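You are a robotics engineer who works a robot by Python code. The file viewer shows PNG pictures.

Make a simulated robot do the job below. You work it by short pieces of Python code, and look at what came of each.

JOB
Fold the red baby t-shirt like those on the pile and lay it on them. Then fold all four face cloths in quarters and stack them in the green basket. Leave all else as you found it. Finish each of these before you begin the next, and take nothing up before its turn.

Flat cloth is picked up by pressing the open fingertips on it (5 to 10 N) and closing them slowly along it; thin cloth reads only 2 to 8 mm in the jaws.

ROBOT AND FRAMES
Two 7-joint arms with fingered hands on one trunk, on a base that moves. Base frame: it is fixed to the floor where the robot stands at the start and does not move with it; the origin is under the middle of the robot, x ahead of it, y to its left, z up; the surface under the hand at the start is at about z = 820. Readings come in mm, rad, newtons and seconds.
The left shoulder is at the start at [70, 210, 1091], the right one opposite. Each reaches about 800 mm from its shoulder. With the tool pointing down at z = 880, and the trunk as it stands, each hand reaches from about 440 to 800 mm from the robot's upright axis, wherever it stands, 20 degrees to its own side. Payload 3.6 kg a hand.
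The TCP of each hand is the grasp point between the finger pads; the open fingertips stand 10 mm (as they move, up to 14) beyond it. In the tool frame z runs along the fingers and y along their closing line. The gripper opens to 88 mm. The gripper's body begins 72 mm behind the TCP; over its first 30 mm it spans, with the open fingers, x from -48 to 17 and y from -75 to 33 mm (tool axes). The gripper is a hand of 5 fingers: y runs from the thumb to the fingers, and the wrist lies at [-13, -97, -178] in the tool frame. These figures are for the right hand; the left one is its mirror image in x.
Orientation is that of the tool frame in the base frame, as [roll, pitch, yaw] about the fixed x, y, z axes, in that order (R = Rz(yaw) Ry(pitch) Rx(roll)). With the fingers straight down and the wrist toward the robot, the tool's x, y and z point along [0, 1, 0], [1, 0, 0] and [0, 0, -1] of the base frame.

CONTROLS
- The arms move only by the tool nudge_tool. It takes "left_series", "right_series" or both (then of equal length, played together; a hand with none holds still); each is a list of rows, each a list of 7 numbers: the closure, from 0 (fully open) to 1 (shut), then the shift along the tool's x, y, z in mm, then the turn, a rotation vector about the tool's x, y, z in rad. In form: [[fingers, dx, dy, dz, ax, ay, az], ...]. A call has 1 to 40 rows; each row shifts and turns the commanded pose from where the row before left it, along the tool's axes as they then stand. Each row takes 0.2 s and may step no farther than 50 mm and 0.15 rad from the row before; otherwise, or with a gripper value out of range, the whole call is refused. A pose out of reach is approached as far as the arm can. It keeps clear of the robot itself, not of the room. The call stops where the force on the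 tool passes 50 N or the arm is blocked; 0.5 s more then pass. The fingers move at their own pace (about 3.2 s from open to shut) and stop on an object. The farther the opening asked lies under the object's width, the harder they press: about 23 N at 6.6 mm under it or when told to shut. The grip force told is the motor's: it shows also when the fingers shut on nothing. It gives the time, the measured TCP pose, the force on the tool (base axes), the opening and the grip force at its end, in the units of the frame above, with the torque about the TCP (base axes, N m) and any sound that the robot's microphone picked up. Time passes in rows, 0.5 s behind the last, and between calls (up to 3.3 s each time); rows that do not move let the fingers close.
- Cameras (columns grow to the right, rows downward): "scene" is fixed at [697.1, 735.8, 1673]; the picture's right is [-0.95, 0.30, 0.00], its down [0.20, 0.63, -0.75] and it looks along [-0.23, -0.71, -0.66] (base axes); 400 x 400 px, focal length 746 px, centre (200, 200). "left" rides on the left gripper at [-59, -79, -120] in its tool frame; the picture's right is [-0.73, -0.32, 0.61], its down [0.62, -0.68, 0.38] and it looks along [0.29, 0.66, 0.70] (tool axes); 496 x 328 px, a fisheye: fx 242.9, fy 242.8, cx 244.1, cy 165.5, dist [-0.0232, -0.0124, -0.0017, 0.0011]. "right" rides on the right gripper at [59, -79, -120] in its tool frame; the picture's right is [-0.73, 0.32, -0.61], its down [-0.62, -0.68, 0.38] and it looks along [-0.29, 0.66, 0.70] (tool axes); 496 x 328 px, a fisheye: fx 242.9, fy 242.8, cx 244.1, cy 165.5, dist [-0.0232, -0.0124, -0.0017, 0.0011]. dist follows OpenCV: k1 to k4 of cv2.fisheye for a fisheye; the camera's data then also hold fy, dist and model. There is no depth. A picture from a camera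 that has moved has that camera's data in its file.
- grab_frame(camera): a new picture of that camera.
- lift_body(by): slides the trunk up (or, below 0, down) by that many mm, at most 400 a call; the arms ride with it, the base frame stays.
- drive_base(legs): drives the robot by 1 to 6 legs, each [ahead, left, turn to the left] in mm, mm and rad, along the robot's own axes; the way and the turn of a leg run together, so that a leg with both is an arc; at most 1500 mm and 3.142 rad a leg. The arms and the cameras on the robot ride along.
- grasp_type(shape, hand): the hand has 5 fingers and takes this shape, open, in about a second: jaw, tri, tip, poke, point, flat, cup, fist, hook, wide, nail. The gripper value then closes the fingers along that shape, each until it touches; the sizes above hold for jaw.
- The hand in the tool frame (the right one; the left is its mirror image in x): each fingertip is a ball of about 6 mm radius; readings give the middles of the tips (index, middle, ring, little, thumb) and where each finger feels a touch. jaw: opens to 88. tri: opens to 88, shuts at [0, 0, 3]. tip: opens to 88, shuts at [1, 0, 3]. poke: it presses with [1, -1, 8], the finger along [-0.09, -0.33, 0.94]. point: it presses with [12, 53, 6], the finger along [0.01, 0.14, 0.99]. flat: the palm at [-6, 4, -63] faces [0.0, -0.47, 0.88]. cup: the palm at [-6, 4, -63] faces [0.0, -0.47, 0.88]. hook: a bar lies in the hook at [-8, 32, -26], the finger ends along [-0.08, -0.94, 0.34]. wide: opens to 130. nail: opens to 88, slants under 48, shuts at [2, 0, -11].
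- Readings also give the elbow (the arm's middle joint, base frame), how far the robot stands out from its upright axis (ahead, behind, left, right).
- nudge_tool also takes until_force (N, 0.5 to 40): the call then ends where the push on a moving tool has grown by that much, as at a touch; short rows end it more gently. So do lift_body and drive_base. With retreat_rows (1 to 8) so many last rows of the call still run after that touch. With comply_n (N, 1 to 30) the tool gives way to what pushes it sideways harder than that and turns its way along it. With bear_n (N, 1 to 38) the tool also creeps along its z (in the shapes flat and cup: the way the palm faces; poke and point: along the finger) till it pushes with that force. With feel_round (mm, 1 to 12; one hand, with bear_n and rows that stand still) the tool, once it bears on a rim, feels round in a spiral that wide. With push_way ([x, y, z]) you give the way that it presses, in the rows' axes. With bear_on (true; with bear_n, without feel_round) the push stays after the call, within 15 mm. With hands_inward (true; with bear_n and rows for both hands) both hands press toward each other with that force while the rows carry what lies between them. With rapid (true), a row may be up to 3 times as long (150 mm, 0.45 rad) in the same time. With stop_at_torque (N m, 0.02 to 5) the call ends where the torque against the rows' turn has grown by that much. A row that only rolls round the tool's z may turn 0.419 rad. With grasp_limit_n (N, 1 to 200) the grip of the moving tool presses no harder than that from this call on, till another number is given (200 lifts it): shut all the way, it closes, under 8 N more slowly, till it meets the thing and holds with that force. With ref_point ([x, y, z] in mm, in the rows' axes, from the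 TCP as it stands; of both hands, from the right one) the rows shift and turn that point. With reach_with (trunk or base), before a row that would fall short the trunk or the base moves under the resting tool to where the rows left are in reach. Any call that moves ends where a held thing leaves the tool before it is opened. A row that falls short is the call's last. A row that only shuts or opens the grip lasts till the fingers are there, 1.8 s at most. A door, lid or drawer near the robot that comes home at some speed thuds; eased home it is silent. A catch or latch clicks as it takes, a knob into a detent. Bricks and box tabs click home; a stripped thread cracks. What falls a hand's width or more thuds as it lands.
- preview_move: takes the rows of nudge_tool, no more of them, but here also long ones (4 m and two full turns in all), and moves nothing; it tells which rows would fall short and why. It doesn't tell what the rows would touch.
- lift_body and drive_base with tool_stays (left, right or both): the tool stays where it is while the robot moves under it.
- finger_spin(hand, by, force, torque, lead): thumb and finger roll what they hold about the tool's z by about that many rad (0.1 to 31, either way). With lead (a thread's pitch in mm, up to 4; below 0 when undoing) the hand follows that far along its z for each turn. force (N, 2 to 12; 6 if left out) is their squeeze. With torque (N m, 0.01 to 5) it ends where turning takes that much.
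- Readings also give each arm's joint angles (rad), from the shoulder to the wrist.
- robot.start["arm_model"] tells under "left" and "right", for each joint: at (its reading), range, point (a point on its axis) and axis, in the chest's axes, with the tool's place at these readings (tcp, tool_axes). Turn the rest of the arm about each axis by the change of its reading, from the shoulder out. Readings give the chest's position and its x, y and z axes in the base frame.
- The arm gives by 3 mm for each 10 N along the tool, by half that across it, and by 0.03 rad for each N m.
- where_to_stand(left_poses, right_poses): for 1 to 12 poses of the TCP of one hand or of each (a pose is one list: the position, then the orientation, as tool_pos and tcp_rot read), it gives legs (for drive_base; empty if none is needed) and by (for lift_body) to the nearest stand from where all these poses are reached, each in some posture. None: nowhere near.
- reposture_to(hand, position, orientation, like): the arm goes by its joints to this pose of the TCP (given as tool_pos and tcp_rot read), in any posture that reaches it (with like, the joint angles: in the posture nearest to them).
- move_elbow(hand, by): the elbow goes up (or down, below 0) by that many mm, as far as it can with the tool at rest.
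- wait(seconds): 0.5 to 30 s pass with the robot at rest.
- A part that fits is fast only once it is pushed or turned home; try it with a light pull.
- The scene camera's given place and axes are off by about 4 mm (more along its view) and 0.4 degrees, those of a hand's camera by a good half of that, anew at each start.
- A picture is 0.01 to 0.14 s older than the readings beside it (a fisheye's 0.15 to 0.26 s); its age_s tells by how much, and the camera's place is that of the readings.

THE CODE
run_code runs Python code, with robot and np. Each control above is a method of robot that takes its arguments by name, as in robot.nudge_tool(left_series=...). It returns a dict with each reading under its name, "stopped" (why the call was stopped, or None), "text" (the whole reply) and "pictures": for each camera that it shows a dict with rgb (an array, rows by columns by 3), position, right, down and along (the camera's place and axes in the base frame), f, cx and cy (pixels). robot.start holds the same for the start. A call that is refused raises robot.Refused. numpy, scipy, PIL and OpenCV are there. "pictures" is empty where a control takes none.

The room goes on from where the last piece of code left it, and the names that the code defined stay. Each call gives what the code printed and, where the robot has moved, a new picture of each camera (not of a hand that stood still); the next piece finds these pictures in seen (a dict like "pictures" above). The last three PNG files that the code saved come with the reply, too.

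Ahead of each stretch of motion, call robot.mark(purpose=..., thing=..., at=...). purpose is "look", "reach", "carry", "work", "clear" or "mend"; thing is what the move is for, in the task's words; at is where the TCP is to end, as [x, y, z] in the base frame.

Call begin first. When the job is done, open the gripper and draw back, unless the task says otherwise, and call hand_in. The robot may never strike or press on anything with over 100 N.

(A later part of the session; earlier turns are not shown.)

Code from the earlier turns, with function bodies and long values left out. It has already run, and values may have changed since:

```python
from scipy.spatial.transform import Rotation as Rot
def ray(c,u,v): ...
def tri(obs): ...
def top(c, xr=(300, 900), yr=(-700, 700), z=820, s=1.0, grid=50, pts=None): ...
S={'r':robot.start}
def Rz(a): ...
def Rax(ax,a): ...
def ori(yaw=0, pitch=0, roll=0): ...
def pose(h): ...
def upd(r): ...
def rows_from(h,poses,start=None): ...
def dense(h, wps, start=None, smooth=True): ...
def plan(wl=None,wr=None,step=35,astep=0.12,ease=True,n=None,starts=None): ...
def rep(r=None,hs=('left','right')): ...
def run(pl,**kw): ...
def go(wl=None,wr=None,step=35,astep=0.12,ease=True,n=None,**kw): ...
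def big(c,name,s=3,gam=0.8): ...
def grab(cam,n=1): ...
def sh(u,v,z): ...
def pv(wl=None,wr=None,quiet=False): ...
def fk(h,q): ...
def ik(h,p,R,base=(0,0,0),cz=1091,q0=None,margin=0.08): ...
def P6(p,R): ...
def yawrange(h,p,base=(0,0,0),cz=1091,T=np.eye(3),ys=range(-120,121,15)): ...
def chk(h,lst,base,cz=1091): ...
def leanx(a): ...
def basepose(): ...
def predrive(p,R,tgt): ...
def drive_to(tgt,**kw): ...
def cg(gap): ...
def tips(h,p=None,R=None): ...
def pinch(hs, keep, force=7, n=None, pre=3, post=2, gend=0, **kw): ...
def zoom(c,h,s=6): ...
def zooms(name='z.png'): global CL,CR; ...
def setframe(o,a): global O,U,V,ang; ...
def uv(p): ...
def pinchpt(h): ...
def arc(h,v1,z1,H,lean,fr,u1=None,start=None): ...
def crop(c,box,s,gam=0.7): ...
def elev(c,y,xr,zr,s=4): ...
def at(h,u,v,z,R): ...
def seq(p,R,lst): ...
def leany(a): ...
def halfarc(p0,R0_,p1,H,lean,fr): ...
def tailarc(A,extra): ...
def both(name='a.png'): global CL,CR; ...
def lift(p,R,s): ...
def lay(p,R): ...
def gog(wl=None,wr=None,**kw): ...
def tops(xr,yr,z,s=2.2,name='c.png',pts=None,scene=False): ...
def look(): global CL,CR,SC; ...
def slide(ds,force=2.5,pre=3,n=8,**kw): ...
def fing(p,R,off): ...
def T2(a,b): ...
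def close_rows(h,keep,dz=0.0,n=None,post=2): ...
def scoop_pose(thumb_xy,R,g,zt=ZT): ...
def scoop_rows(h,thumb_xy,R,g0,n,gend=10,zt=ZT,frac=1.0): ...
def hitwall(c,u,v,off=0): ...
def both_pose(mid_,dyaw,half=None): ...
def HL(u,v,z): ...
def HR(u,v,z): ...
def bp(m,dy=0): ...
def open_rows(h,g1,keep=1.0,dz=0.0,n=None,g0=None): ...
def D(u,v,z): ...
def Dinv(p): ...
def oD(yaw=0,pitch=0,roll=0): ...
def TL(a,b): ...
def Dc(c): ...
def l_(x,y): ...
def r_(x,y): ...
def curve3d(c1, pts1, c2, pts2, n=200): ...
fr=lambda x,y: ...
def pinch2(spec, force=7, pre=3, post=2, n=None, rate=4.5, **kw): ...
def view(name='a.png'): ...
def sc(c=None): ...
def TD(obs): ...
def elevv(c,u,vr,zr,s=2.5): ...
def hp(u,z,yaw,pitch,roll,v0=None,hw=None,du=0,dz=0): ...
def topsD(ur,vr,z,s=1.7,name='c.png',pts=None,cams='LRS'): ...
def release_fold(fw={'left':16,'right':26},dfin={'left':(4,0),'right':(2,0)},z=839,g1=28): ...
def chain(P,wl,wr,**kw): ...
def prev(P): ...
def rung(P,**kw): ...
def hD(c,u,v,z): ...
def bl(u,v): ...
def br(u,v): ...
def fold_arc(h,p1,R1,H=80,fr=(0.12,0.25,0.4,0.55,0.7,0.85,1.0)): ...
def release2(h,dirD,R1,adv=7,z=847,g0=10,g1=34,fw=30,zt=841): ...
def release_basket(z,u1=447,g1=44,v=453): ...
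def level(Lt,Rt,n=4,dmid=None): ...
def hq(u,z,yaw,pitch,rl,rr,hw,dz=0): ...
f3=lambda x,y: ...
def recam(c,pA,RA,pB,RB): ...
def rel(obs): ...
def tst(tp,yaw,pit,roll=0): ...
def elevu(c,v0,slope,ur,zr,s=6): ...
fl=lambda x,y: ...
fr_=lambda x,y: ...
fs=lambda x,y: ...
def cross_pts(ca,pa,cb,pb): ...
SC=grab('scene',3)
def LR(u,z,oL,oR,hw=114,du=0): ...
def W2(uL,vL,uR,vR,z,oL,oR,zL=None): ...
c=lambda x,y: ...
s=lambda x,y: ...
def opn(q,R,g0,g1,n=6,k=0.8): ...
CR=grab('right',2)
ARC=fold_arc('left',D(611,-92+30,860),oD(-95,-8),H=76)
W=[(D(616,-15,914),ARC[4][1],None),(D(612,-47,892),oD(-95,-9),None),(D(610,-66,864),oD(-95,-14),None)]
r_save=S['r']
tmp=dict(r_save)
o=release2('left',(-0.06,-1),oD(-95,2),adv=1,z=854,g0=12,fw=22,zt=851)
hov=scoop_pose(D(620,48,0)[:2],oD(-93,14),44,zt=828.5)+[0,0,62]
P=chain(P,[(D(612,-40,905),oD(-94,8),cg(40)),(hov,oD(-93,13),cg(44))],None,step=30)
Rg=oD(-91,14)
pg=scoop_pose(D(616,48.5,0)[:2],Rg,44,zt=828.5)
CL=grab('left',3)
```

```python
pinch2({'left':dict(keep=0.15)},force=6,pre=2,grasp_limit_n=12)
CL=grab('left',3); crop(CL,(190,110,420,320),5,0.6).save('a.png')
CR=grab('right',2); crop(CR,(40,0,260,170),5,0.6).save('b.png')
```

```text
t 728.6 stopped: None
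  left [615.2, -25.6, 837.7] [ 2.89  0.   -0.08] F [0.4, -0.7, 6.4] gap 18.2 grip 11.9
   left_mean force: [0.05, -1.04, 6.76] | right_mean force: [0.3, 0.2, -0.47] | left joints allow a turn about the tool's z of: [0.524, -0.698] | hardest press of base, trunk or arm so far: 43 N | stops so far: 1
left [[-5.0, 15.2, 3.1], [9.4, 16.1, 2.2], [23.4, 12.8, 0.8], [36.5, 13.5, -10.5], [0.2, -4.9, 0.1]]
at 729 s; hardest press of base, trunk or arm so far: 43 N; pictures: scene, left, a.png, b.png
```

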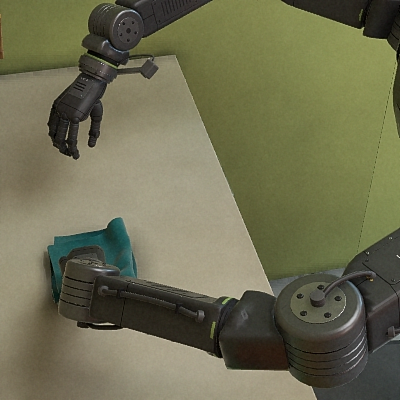

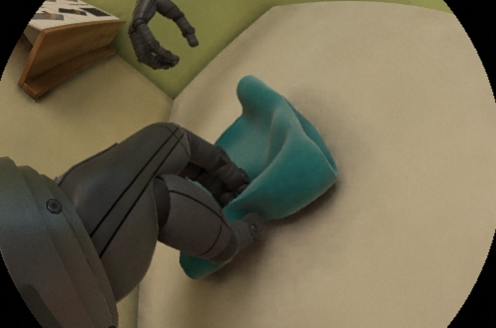

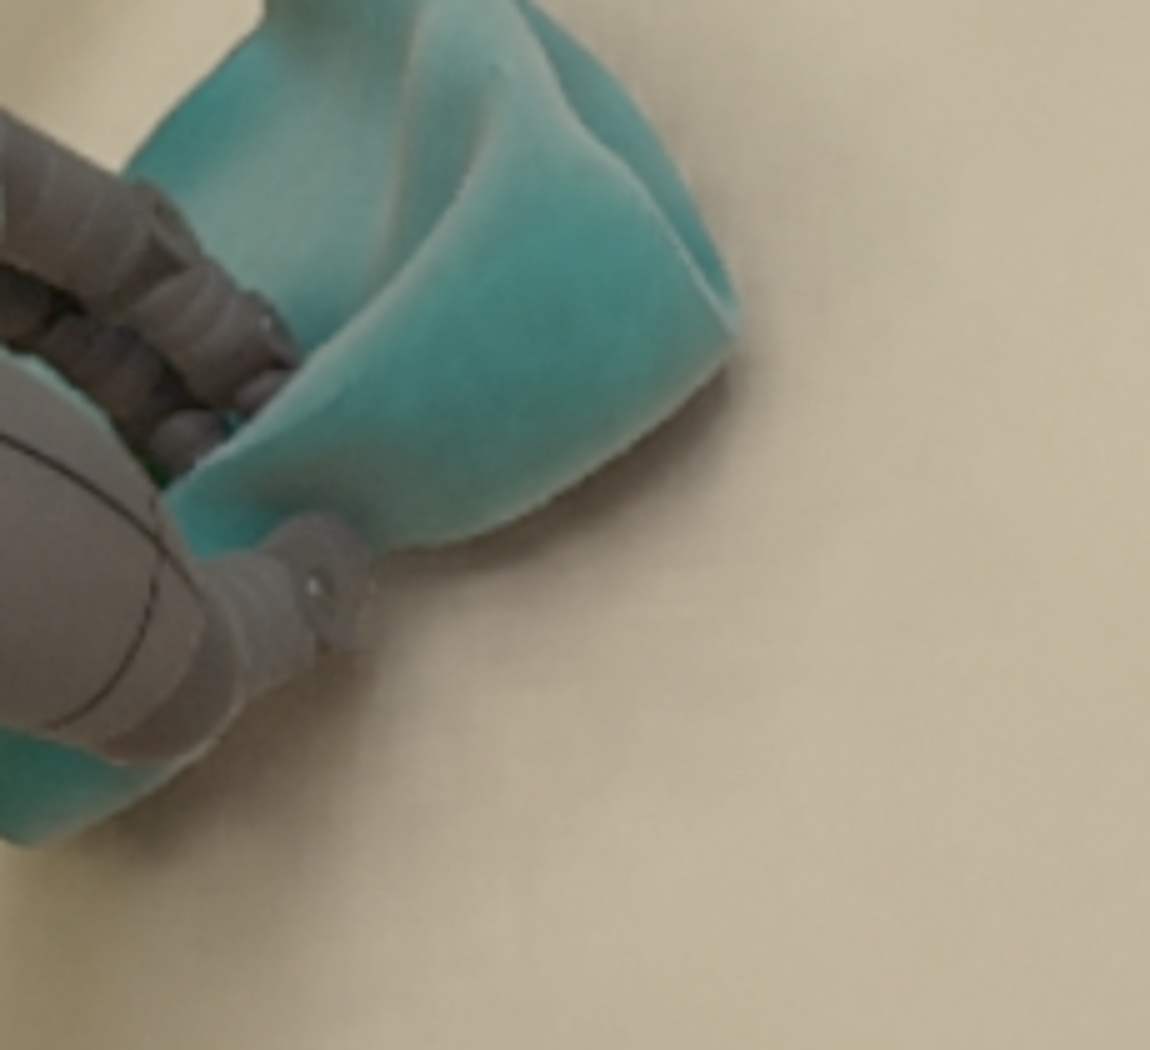

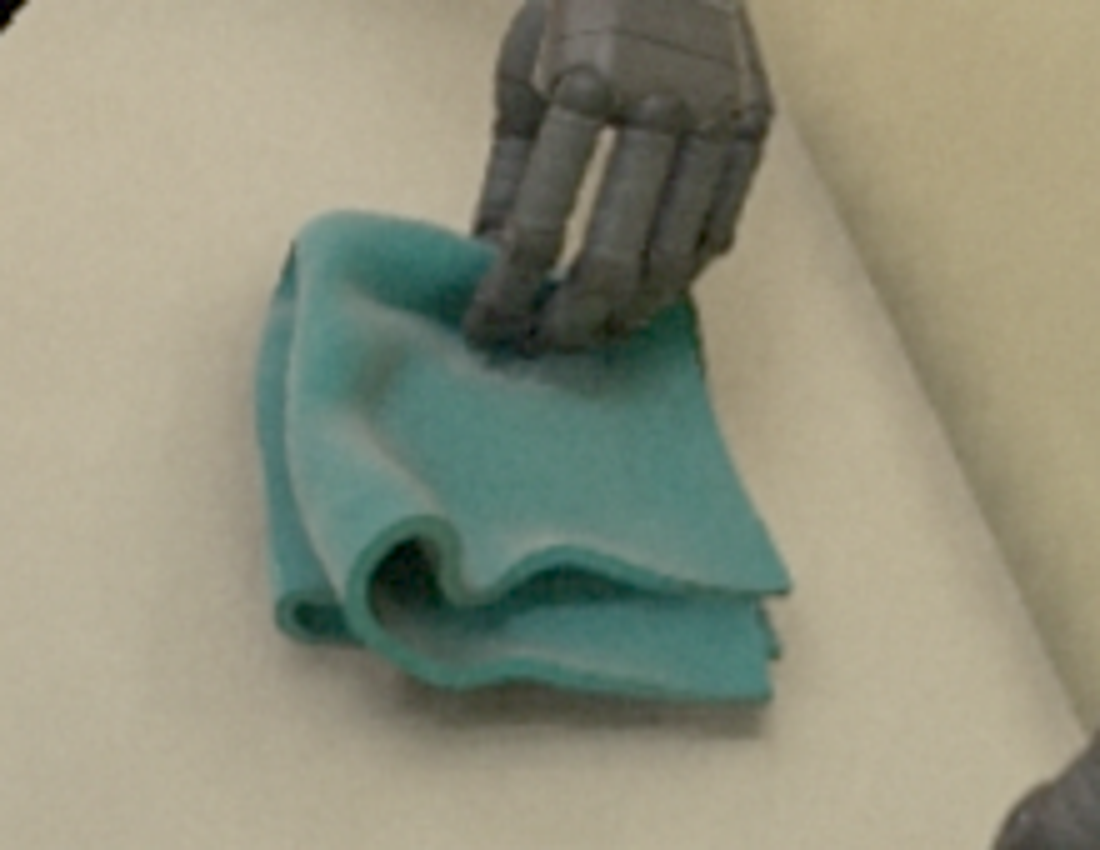

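```python
W=[(D(615,16,860),oD(-91,14),None),(D(614,14,905),oD(-90,15),None),(D(612,20,955),oD(-87,16),None),(D(608,50,1005),oD(-78,17),None)]
robot.mark(purpose='carry',thing='folded teal face cloth to the green basket',at=[float(x) for x in D(440,475,914)])
gog(W,None,step=22)
look()
big(CL,'a.png',3); big(SC,'b.png',3); crop(CR,(40,0,260,170),5,0.6).save('c.png')
```

```text
t 731.4 stopped: None
  left [610.0, 8.7, 1003.2] [2.84 0.   0.13] F [0.2, -0.6, 0.9] gap 14.5 grip 11.6
   left joints allow a turn about the tool's z of: [0.698, -2.793] | hardest press of base, trunk or arm so far: 43 N | stops so far: 1
at 732 s; hardest press of base, trunk or arm so far: 43 N; pictures: scene, left, a.png, b.png, c.png
```

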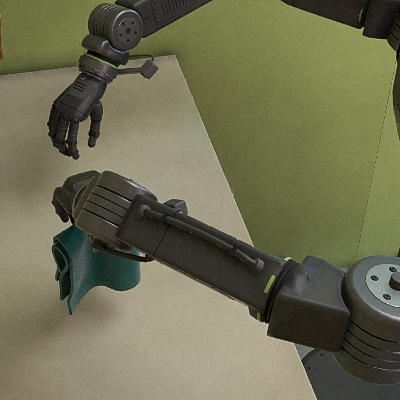

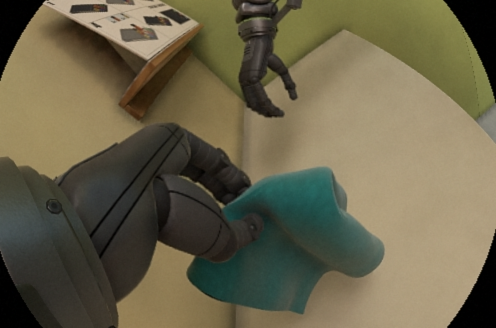

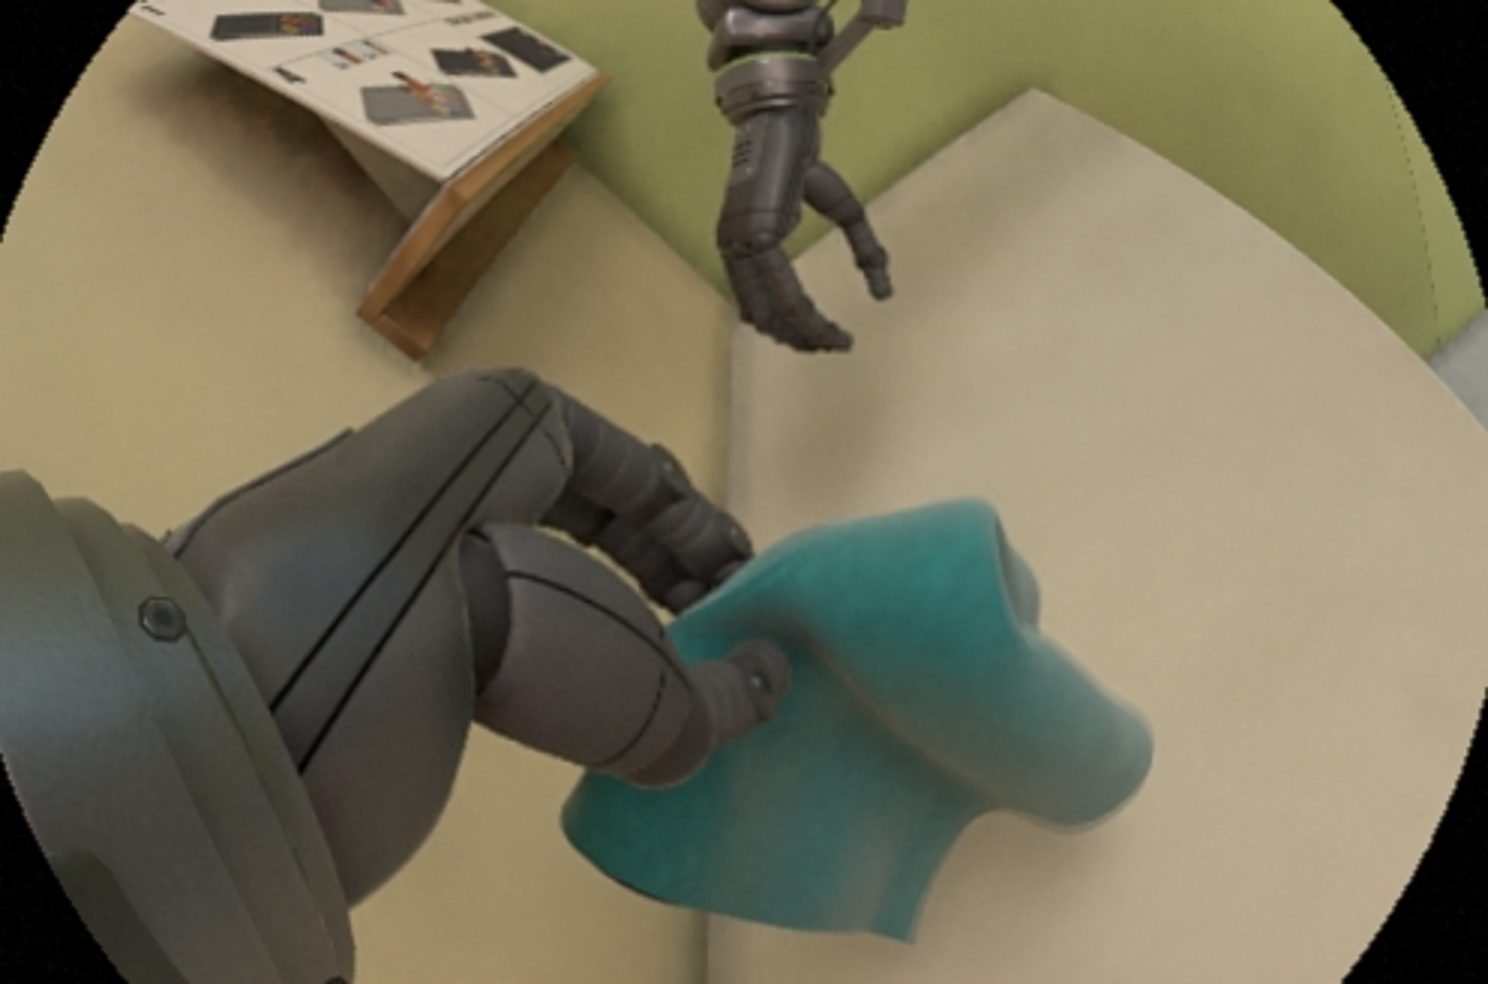

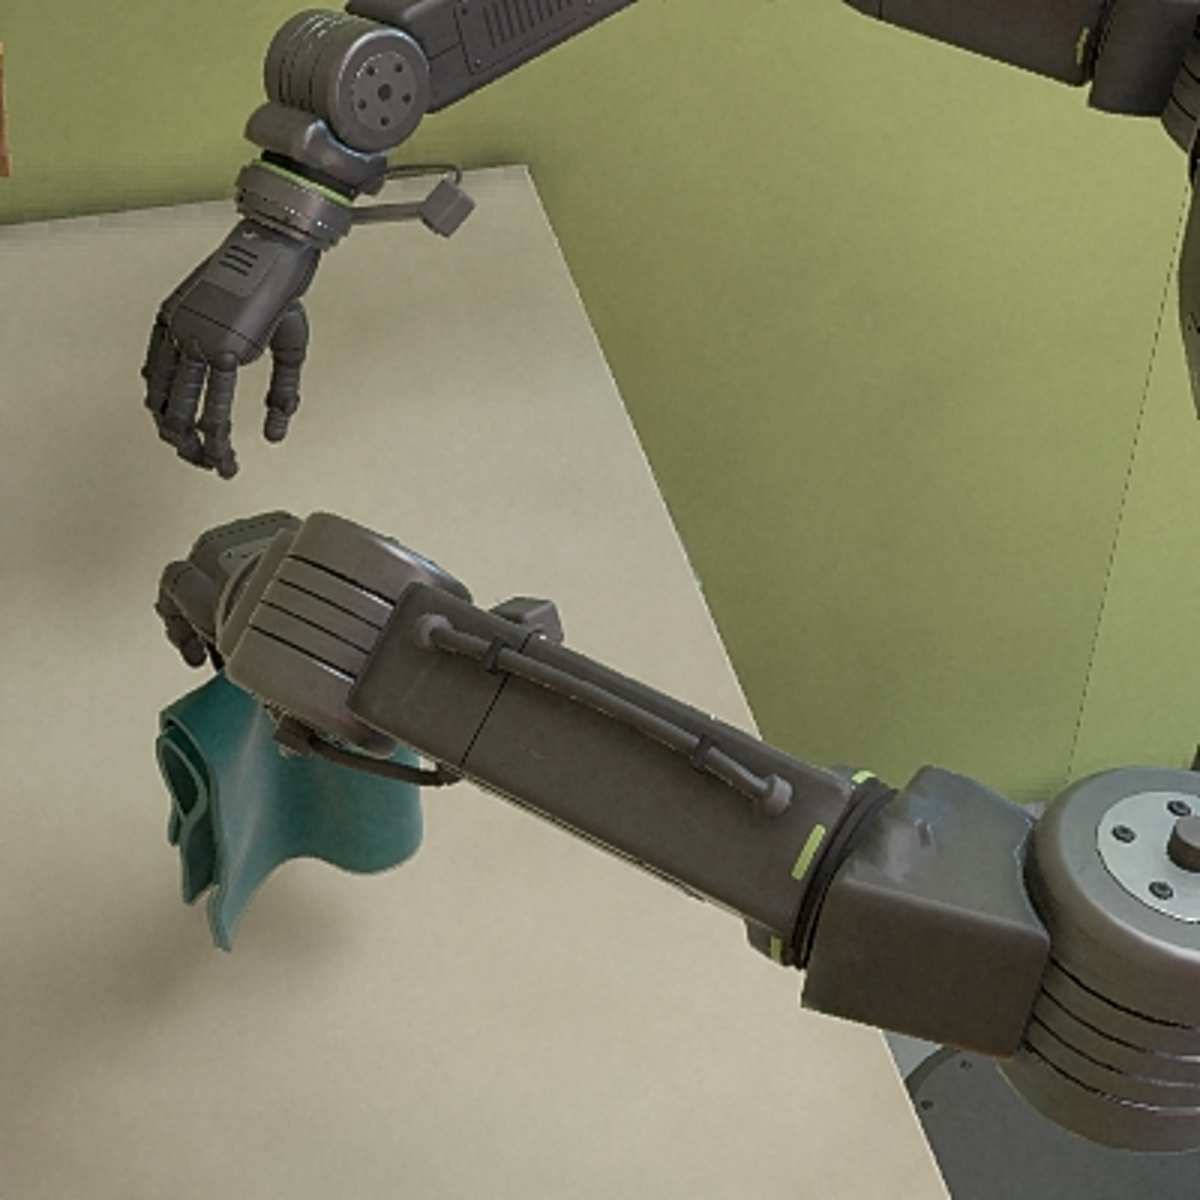

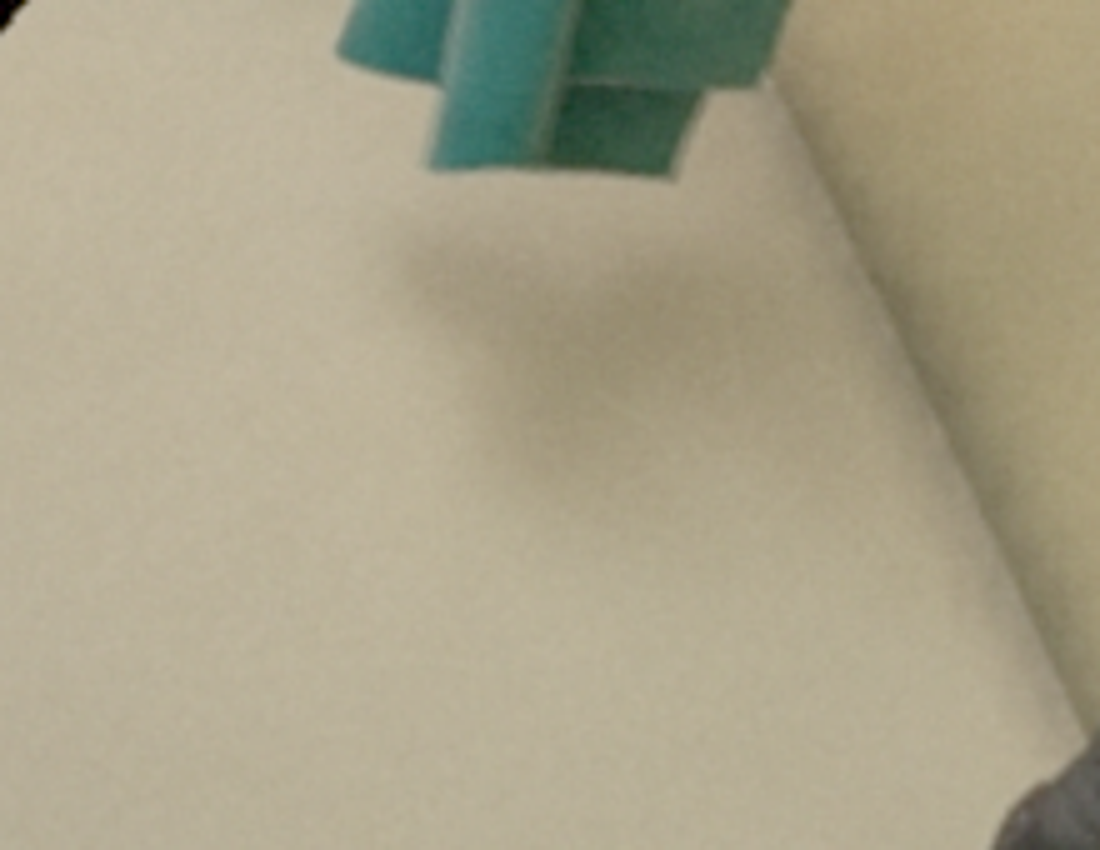

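```python
p,R=pose('left')
for nm,ob in [('corner',[(CL,912/3,940/3),(sc(),226/3,948/3)]),('loop',[(CL,1075/3,830/3),(sc(),370/3,873/3)]),('loop2',[(CL,1150/3,745/3),(sc(),422/3,830/3)]),('cornerR',[(CR,40+677/5,180/5),(sc(),185/3,902/3)]),('cornerR2',[(CR,40+760/5,85/5),(sc(),226/3,948/3)]),('cornerR3',[(CR,40+760/5,85/5),(sc(),170/3,842/3)])]:
    q,e=tri(ob); d=Rz(82)@(q-p); print(nm,Dinv(q).round(0),e,'fwd,left,up',d.round(0))
```

```text
corner [652.  90. 867.] [2.4, 2.4] fwd,left,up [ -28.   52. -136.]
loop [583.  76. 885.] [2.9, 2.9] fwd,left,up [ -29.  -20. -118.]
loop2 [554.  60. 889.] [1.3, 1.3] fwd,left,up [ -20.  -51. -114.]
cornerR [668.  57. 865.] [1.5, 1.5] fwd,left,up [   7.   60. -138.]
cornerR2 [670.  92. 885.] [22.9, 22.9] fwd,left,up [ -26.   70. -118.]
cornerR3 [670.  55. 905.] [2.0, 2.0] fwd,left,up [ 10.  61. -98.]
at 732 s; hardest press of base, trunk or arm so far: 43 N; pictures: none, as the robot has not moved
```

```python
W=[(D(597,200,1058),oD(-45,20),None),(D(598,330,1084),oD(-15,25),None),(D(606,440,1082),oD(2,29),None),(D(611,473,1066),oD(4,30),None)]
robot.mark(purpose='carry',thing='folded teal face cloth to the green basket',at=[float(x) for x in D(435,475,914)])
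gog(W,None,step=30,astep=0.1)
look()
big(CL,'a.png',3); big(CR,'b.png',2)
topsD((360,760),(310,620),892,s=2.2,name='c.png',cams='L')
```

```text
t 737.0 stopped: None
  left [640.3, 429.5, 1065.5] [2.62 0.   1.57] F [-1.7, 0.2, 1.3] gap 14.6 grip 11.7
   left joints allow a turn about the tool's z of: [1.396, -0.873] | hardest press of base, trunk or arm so far: 43 N | stops so far: 1
at 738 s; hardest press of base, trunk or arm so far: 43 N; pictures: scene, left, a.png, b.png, c.png
```

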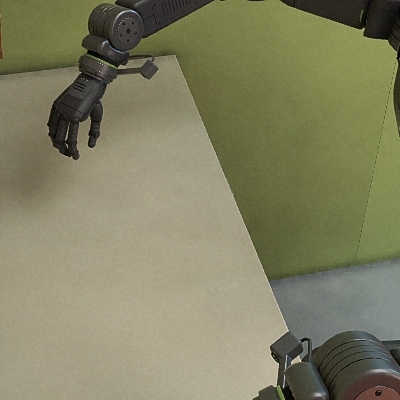

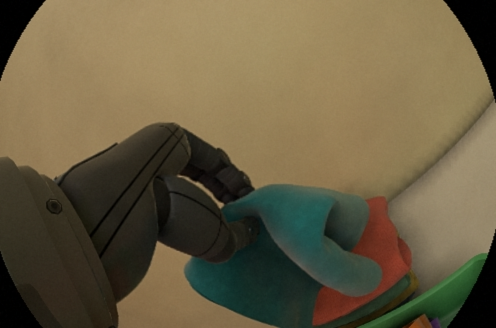

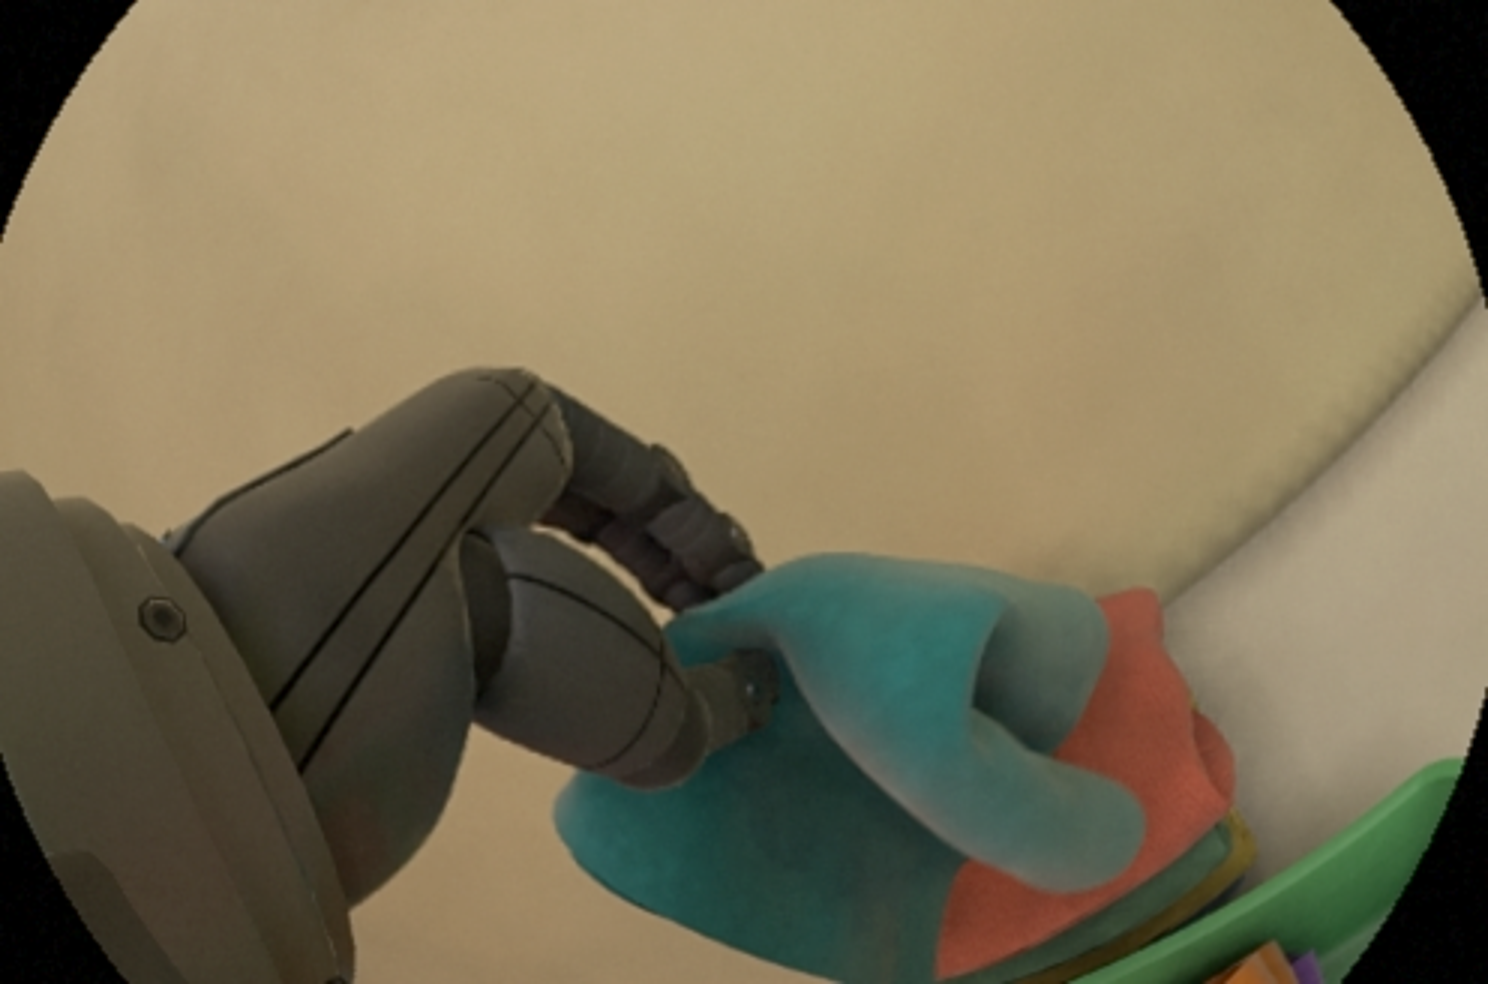

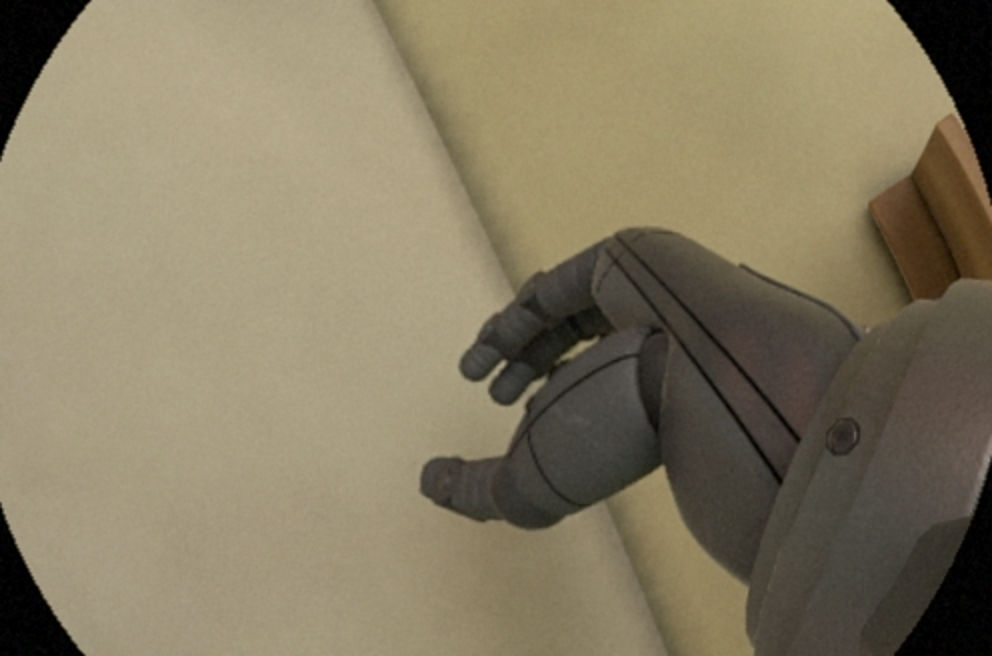

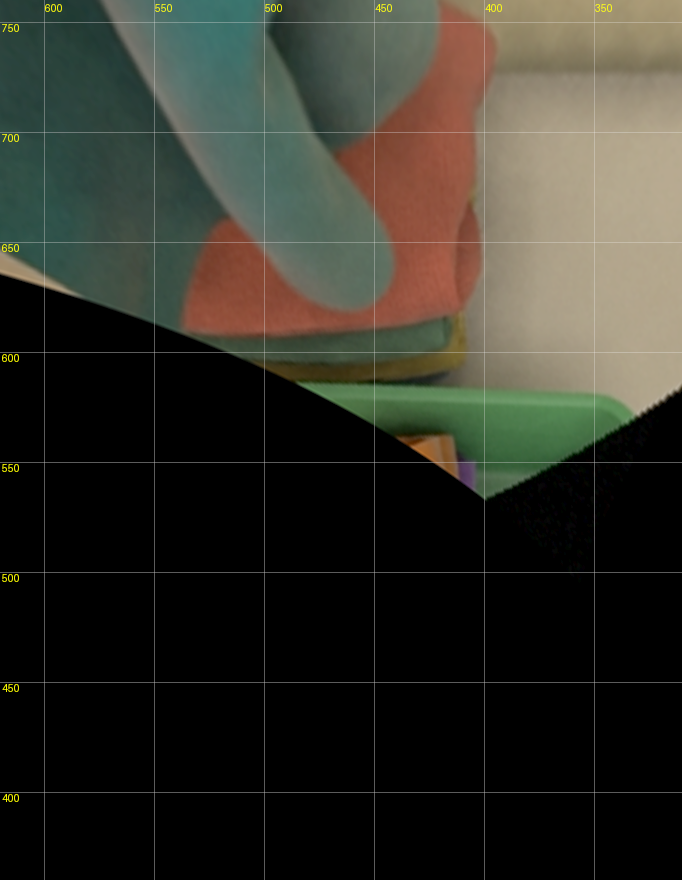

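```python
W=[(D(606,474,1040),oD(4,30),None),(D(598,474,1020),oD(4,30),None),(D(575,474,1003),oD(4,30),None),(D(540,474,984),oD(4,28),None),(D(503,475,962),oD(4,24),None),(D(474,475,942),oD(4,18),None)]
robot.mark(purpose='carry',thing='folded teal face cloth onto the stack in the green basket',at=[float(x) for x in D(435,476,914)])
gog(W,None,step=18,astep=0.08)
CL=grab('left',3)
big(CL,'a.png',3,0.65)
topsD((360,660),(330,620),905,s=3,name='c.png',cams='L')
```

```text
t 741.2 stopped: None
  left [506.3, 440.0, 941.9] [ 2.83 -0.    1.58] F [-0.9, 0.4, 1.2] gap 14.3 grip 12.0
   left joints allow a turn about the tool's z of: [1.571, -0.873] | hardest press of base, trunk or arm so far: 43 N | stops so far: 1
at 741 s; hardest press of base, trunk or arm so far: 43 N; pictures: scene, left, a.png, c.png
```

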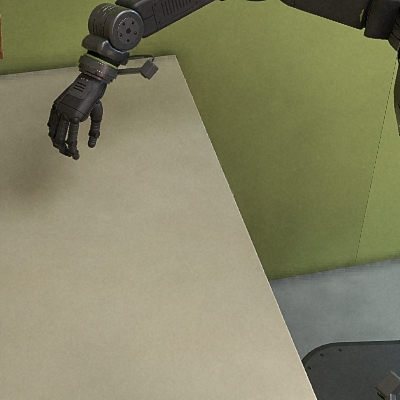

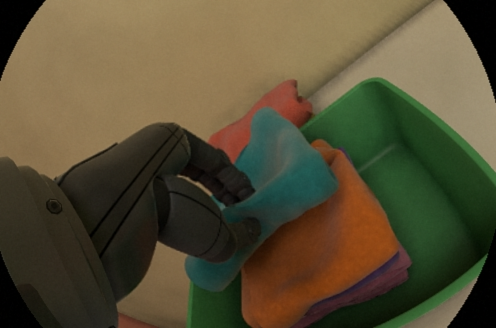

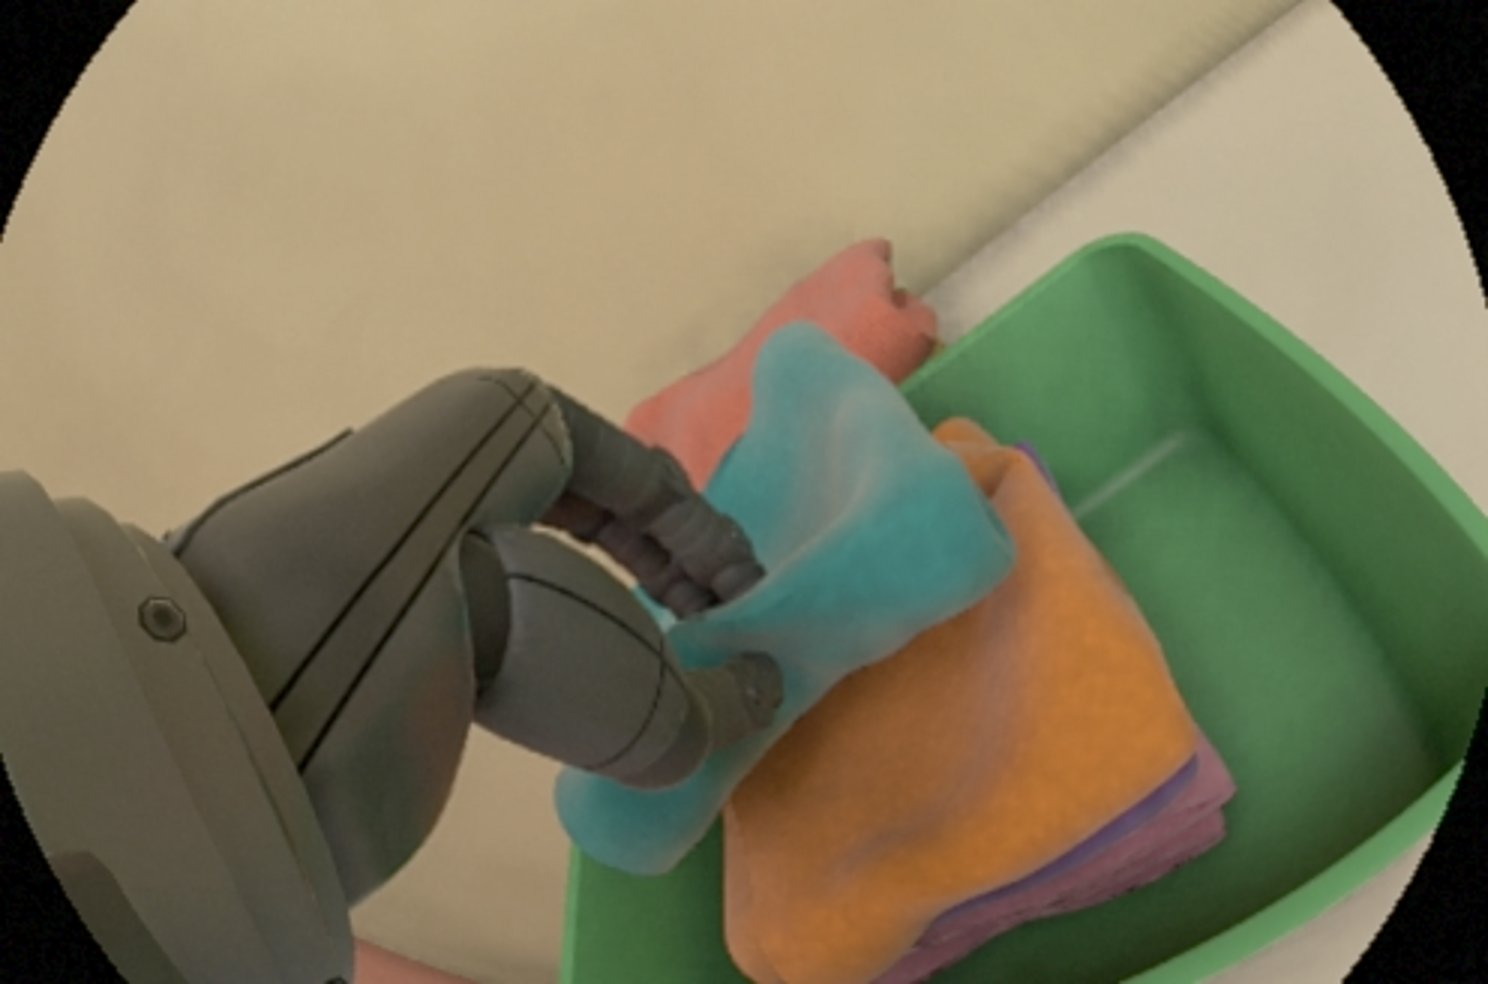

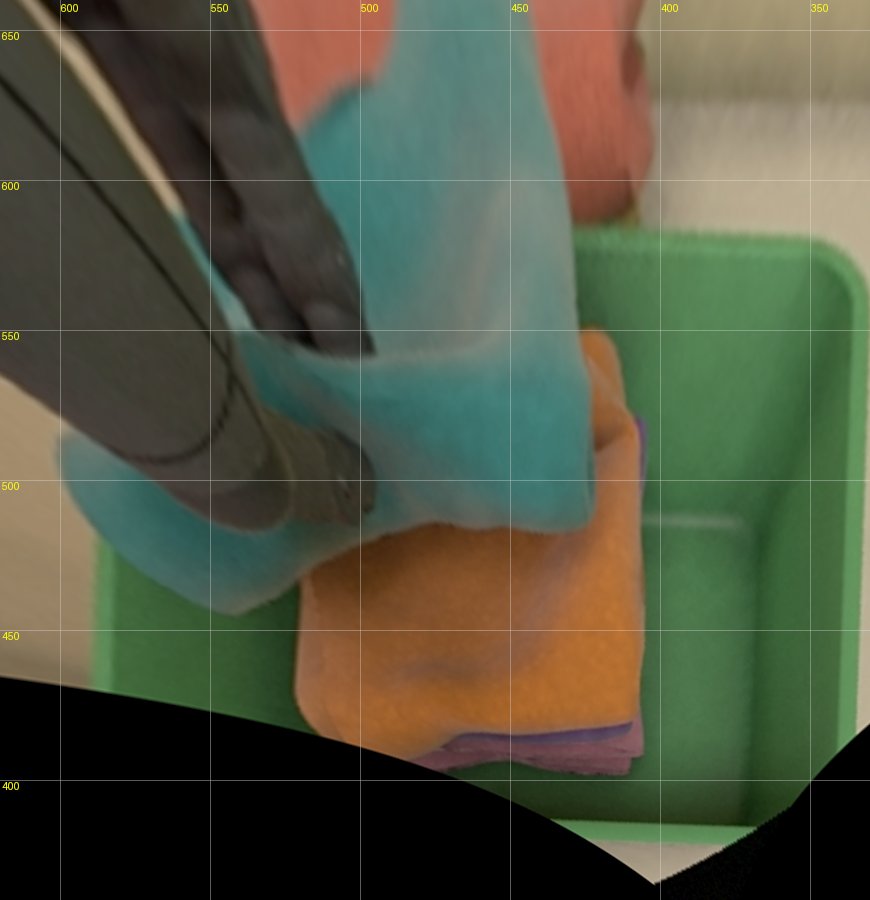

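```python
W=[(D(455,474,928),oD(4,12),None),(D(436,473,916),oD(4,6),None)]
gog(W,None,step=12,astep=0.07)
CL=grab('left',3)
big(CL,'a.png',3,0.65)
topsD((360,660),(330,620),905,s=3,name='c.png',cams='L')
```

```text
t 742.9 stopped: None
  left [468.3, 441.3, 916.5] [3.04 0.   1.57] F [0.2, 0.1, 1.3] gap 11.2 grip 11.6
   left joints allow a turn about the tool's z of: [1.396, -0.698] | hardest press of base, trunk or arm so far: 43 N | stops so far: 1
at 743 s; hardest press of base, trunk or arm so far: 43 N; pictures: scene, left, a.png, c.png
```

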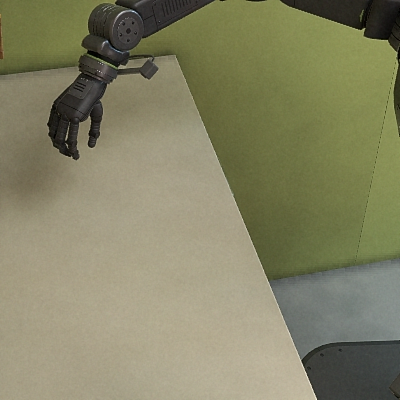

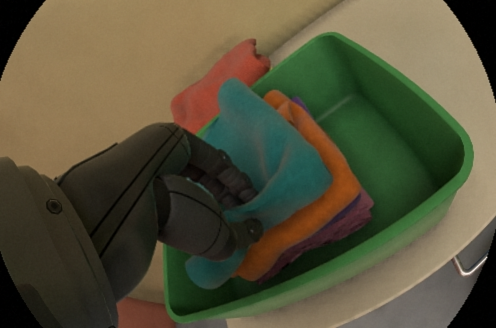

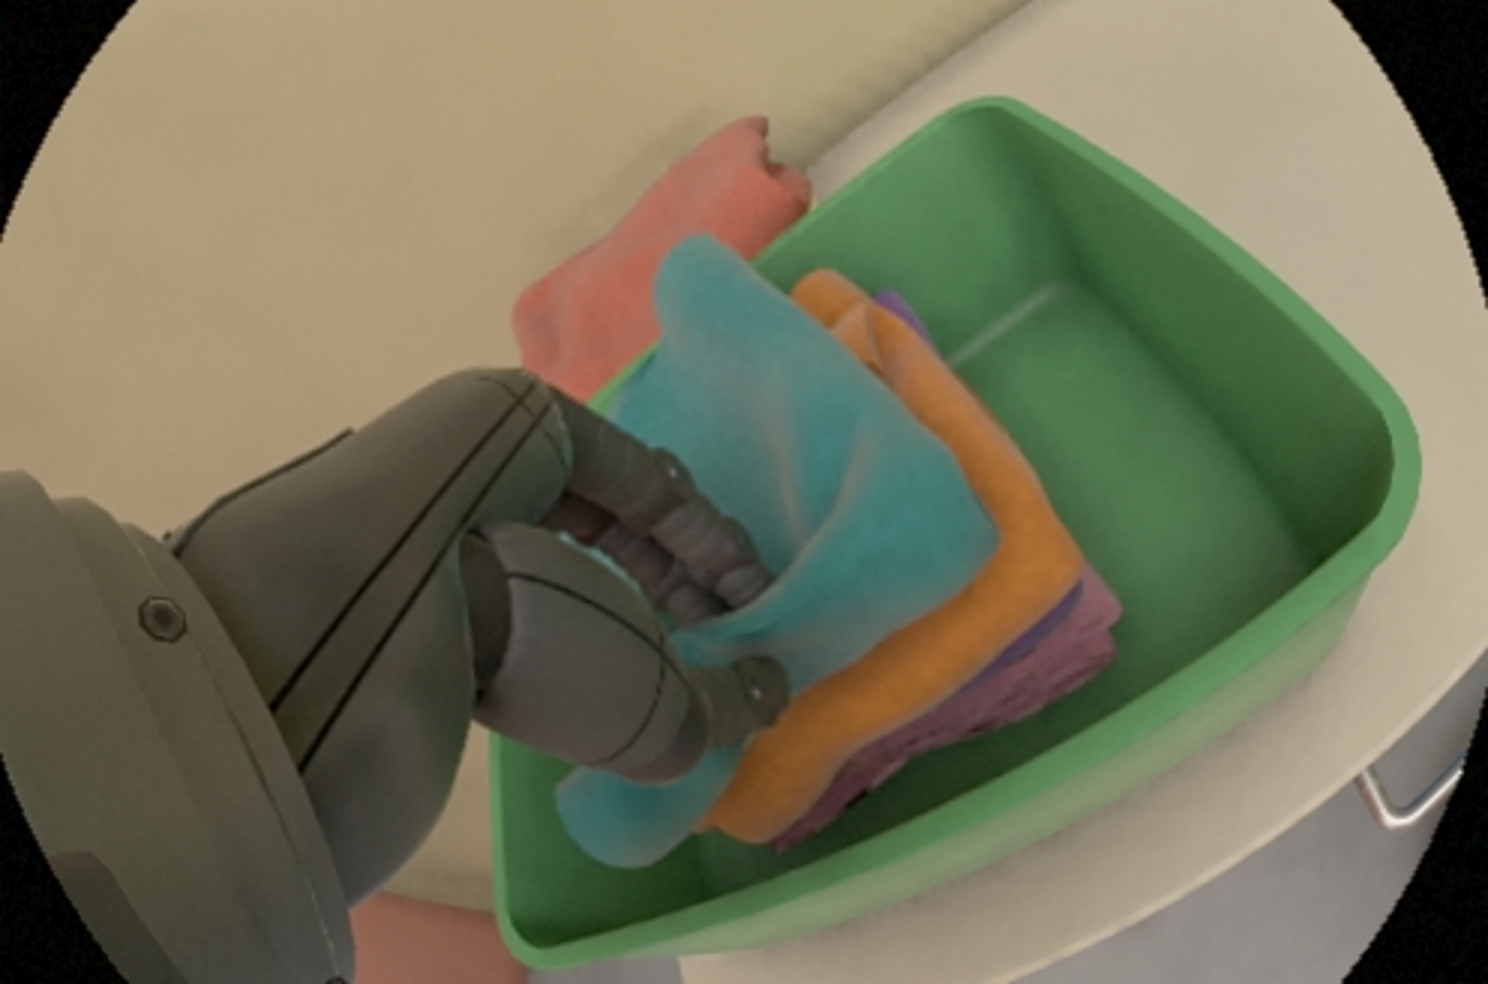

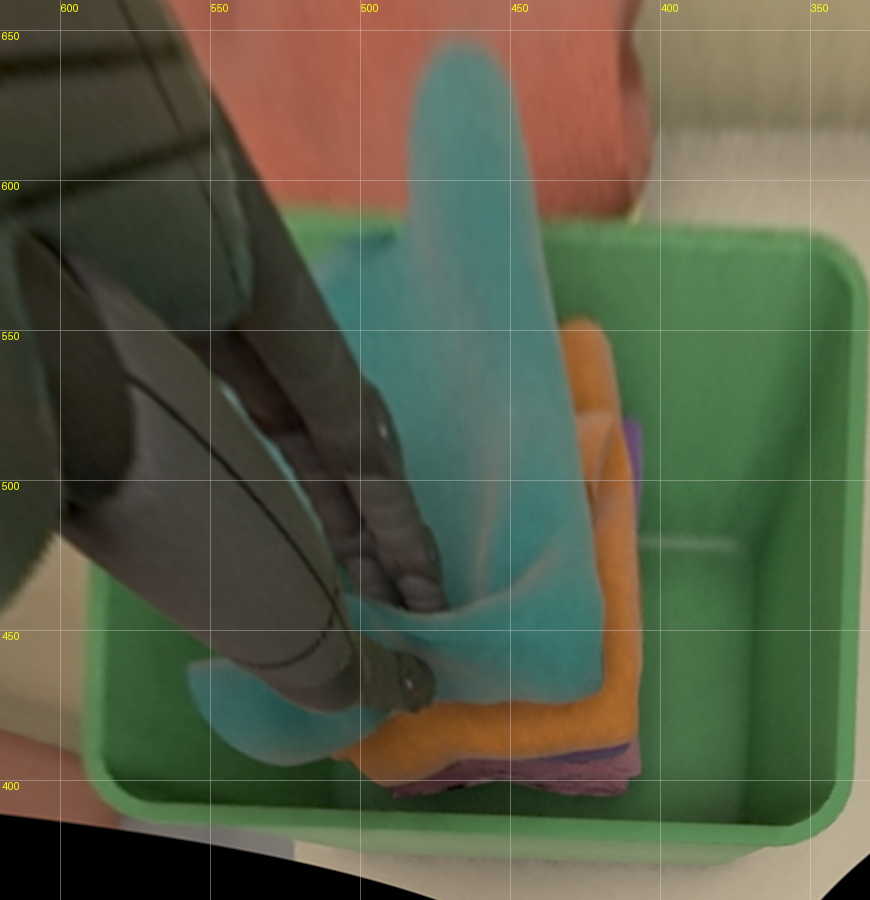

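```python
R=oD(4,6)
o=[(D(434,472,914),R,1.0)]
for i in range(1,7):
    g=11+(40-11)*i/6; o.append((D(434-6*i/6,472,914+0.4*i),R,cg(g)))
o+=[(D(427,472,922),R,cg(40)),(D(427,472,938),R,cg(40))]
P=chain({'left':o},[(D(430,470,975),oD(4,4),None),(D(440,468,1015),oD(4,-4),None)],None,step=25)
robot.mark(purpose='clear',thing='teal face cloth in the green basket',at=[float(x) for x in D(440,468,1015)])
rung(P)
CL=grab('left',4)
big(CL,'a.png',3,0.65)
topsD((360,660),(330,620),912,s=3,name='c.png',cams='L')
```

```text
t 746.4 stopped: None
  left [471.0, 436.6, 1015.3] [-3.07  0.    1.57] F [0.2, 0.0, 0.9] gap 39.1 grip 0.0
   left joints allow a turn about the tool's z of: [1.222, -1.92] | hardest press of base, trunk or arm so far: 43 N | stops so far: 1
at 746 s; hardest press of base, trunk or arm so far: 43 N; pictures: scene, left, a.png, c.png
```

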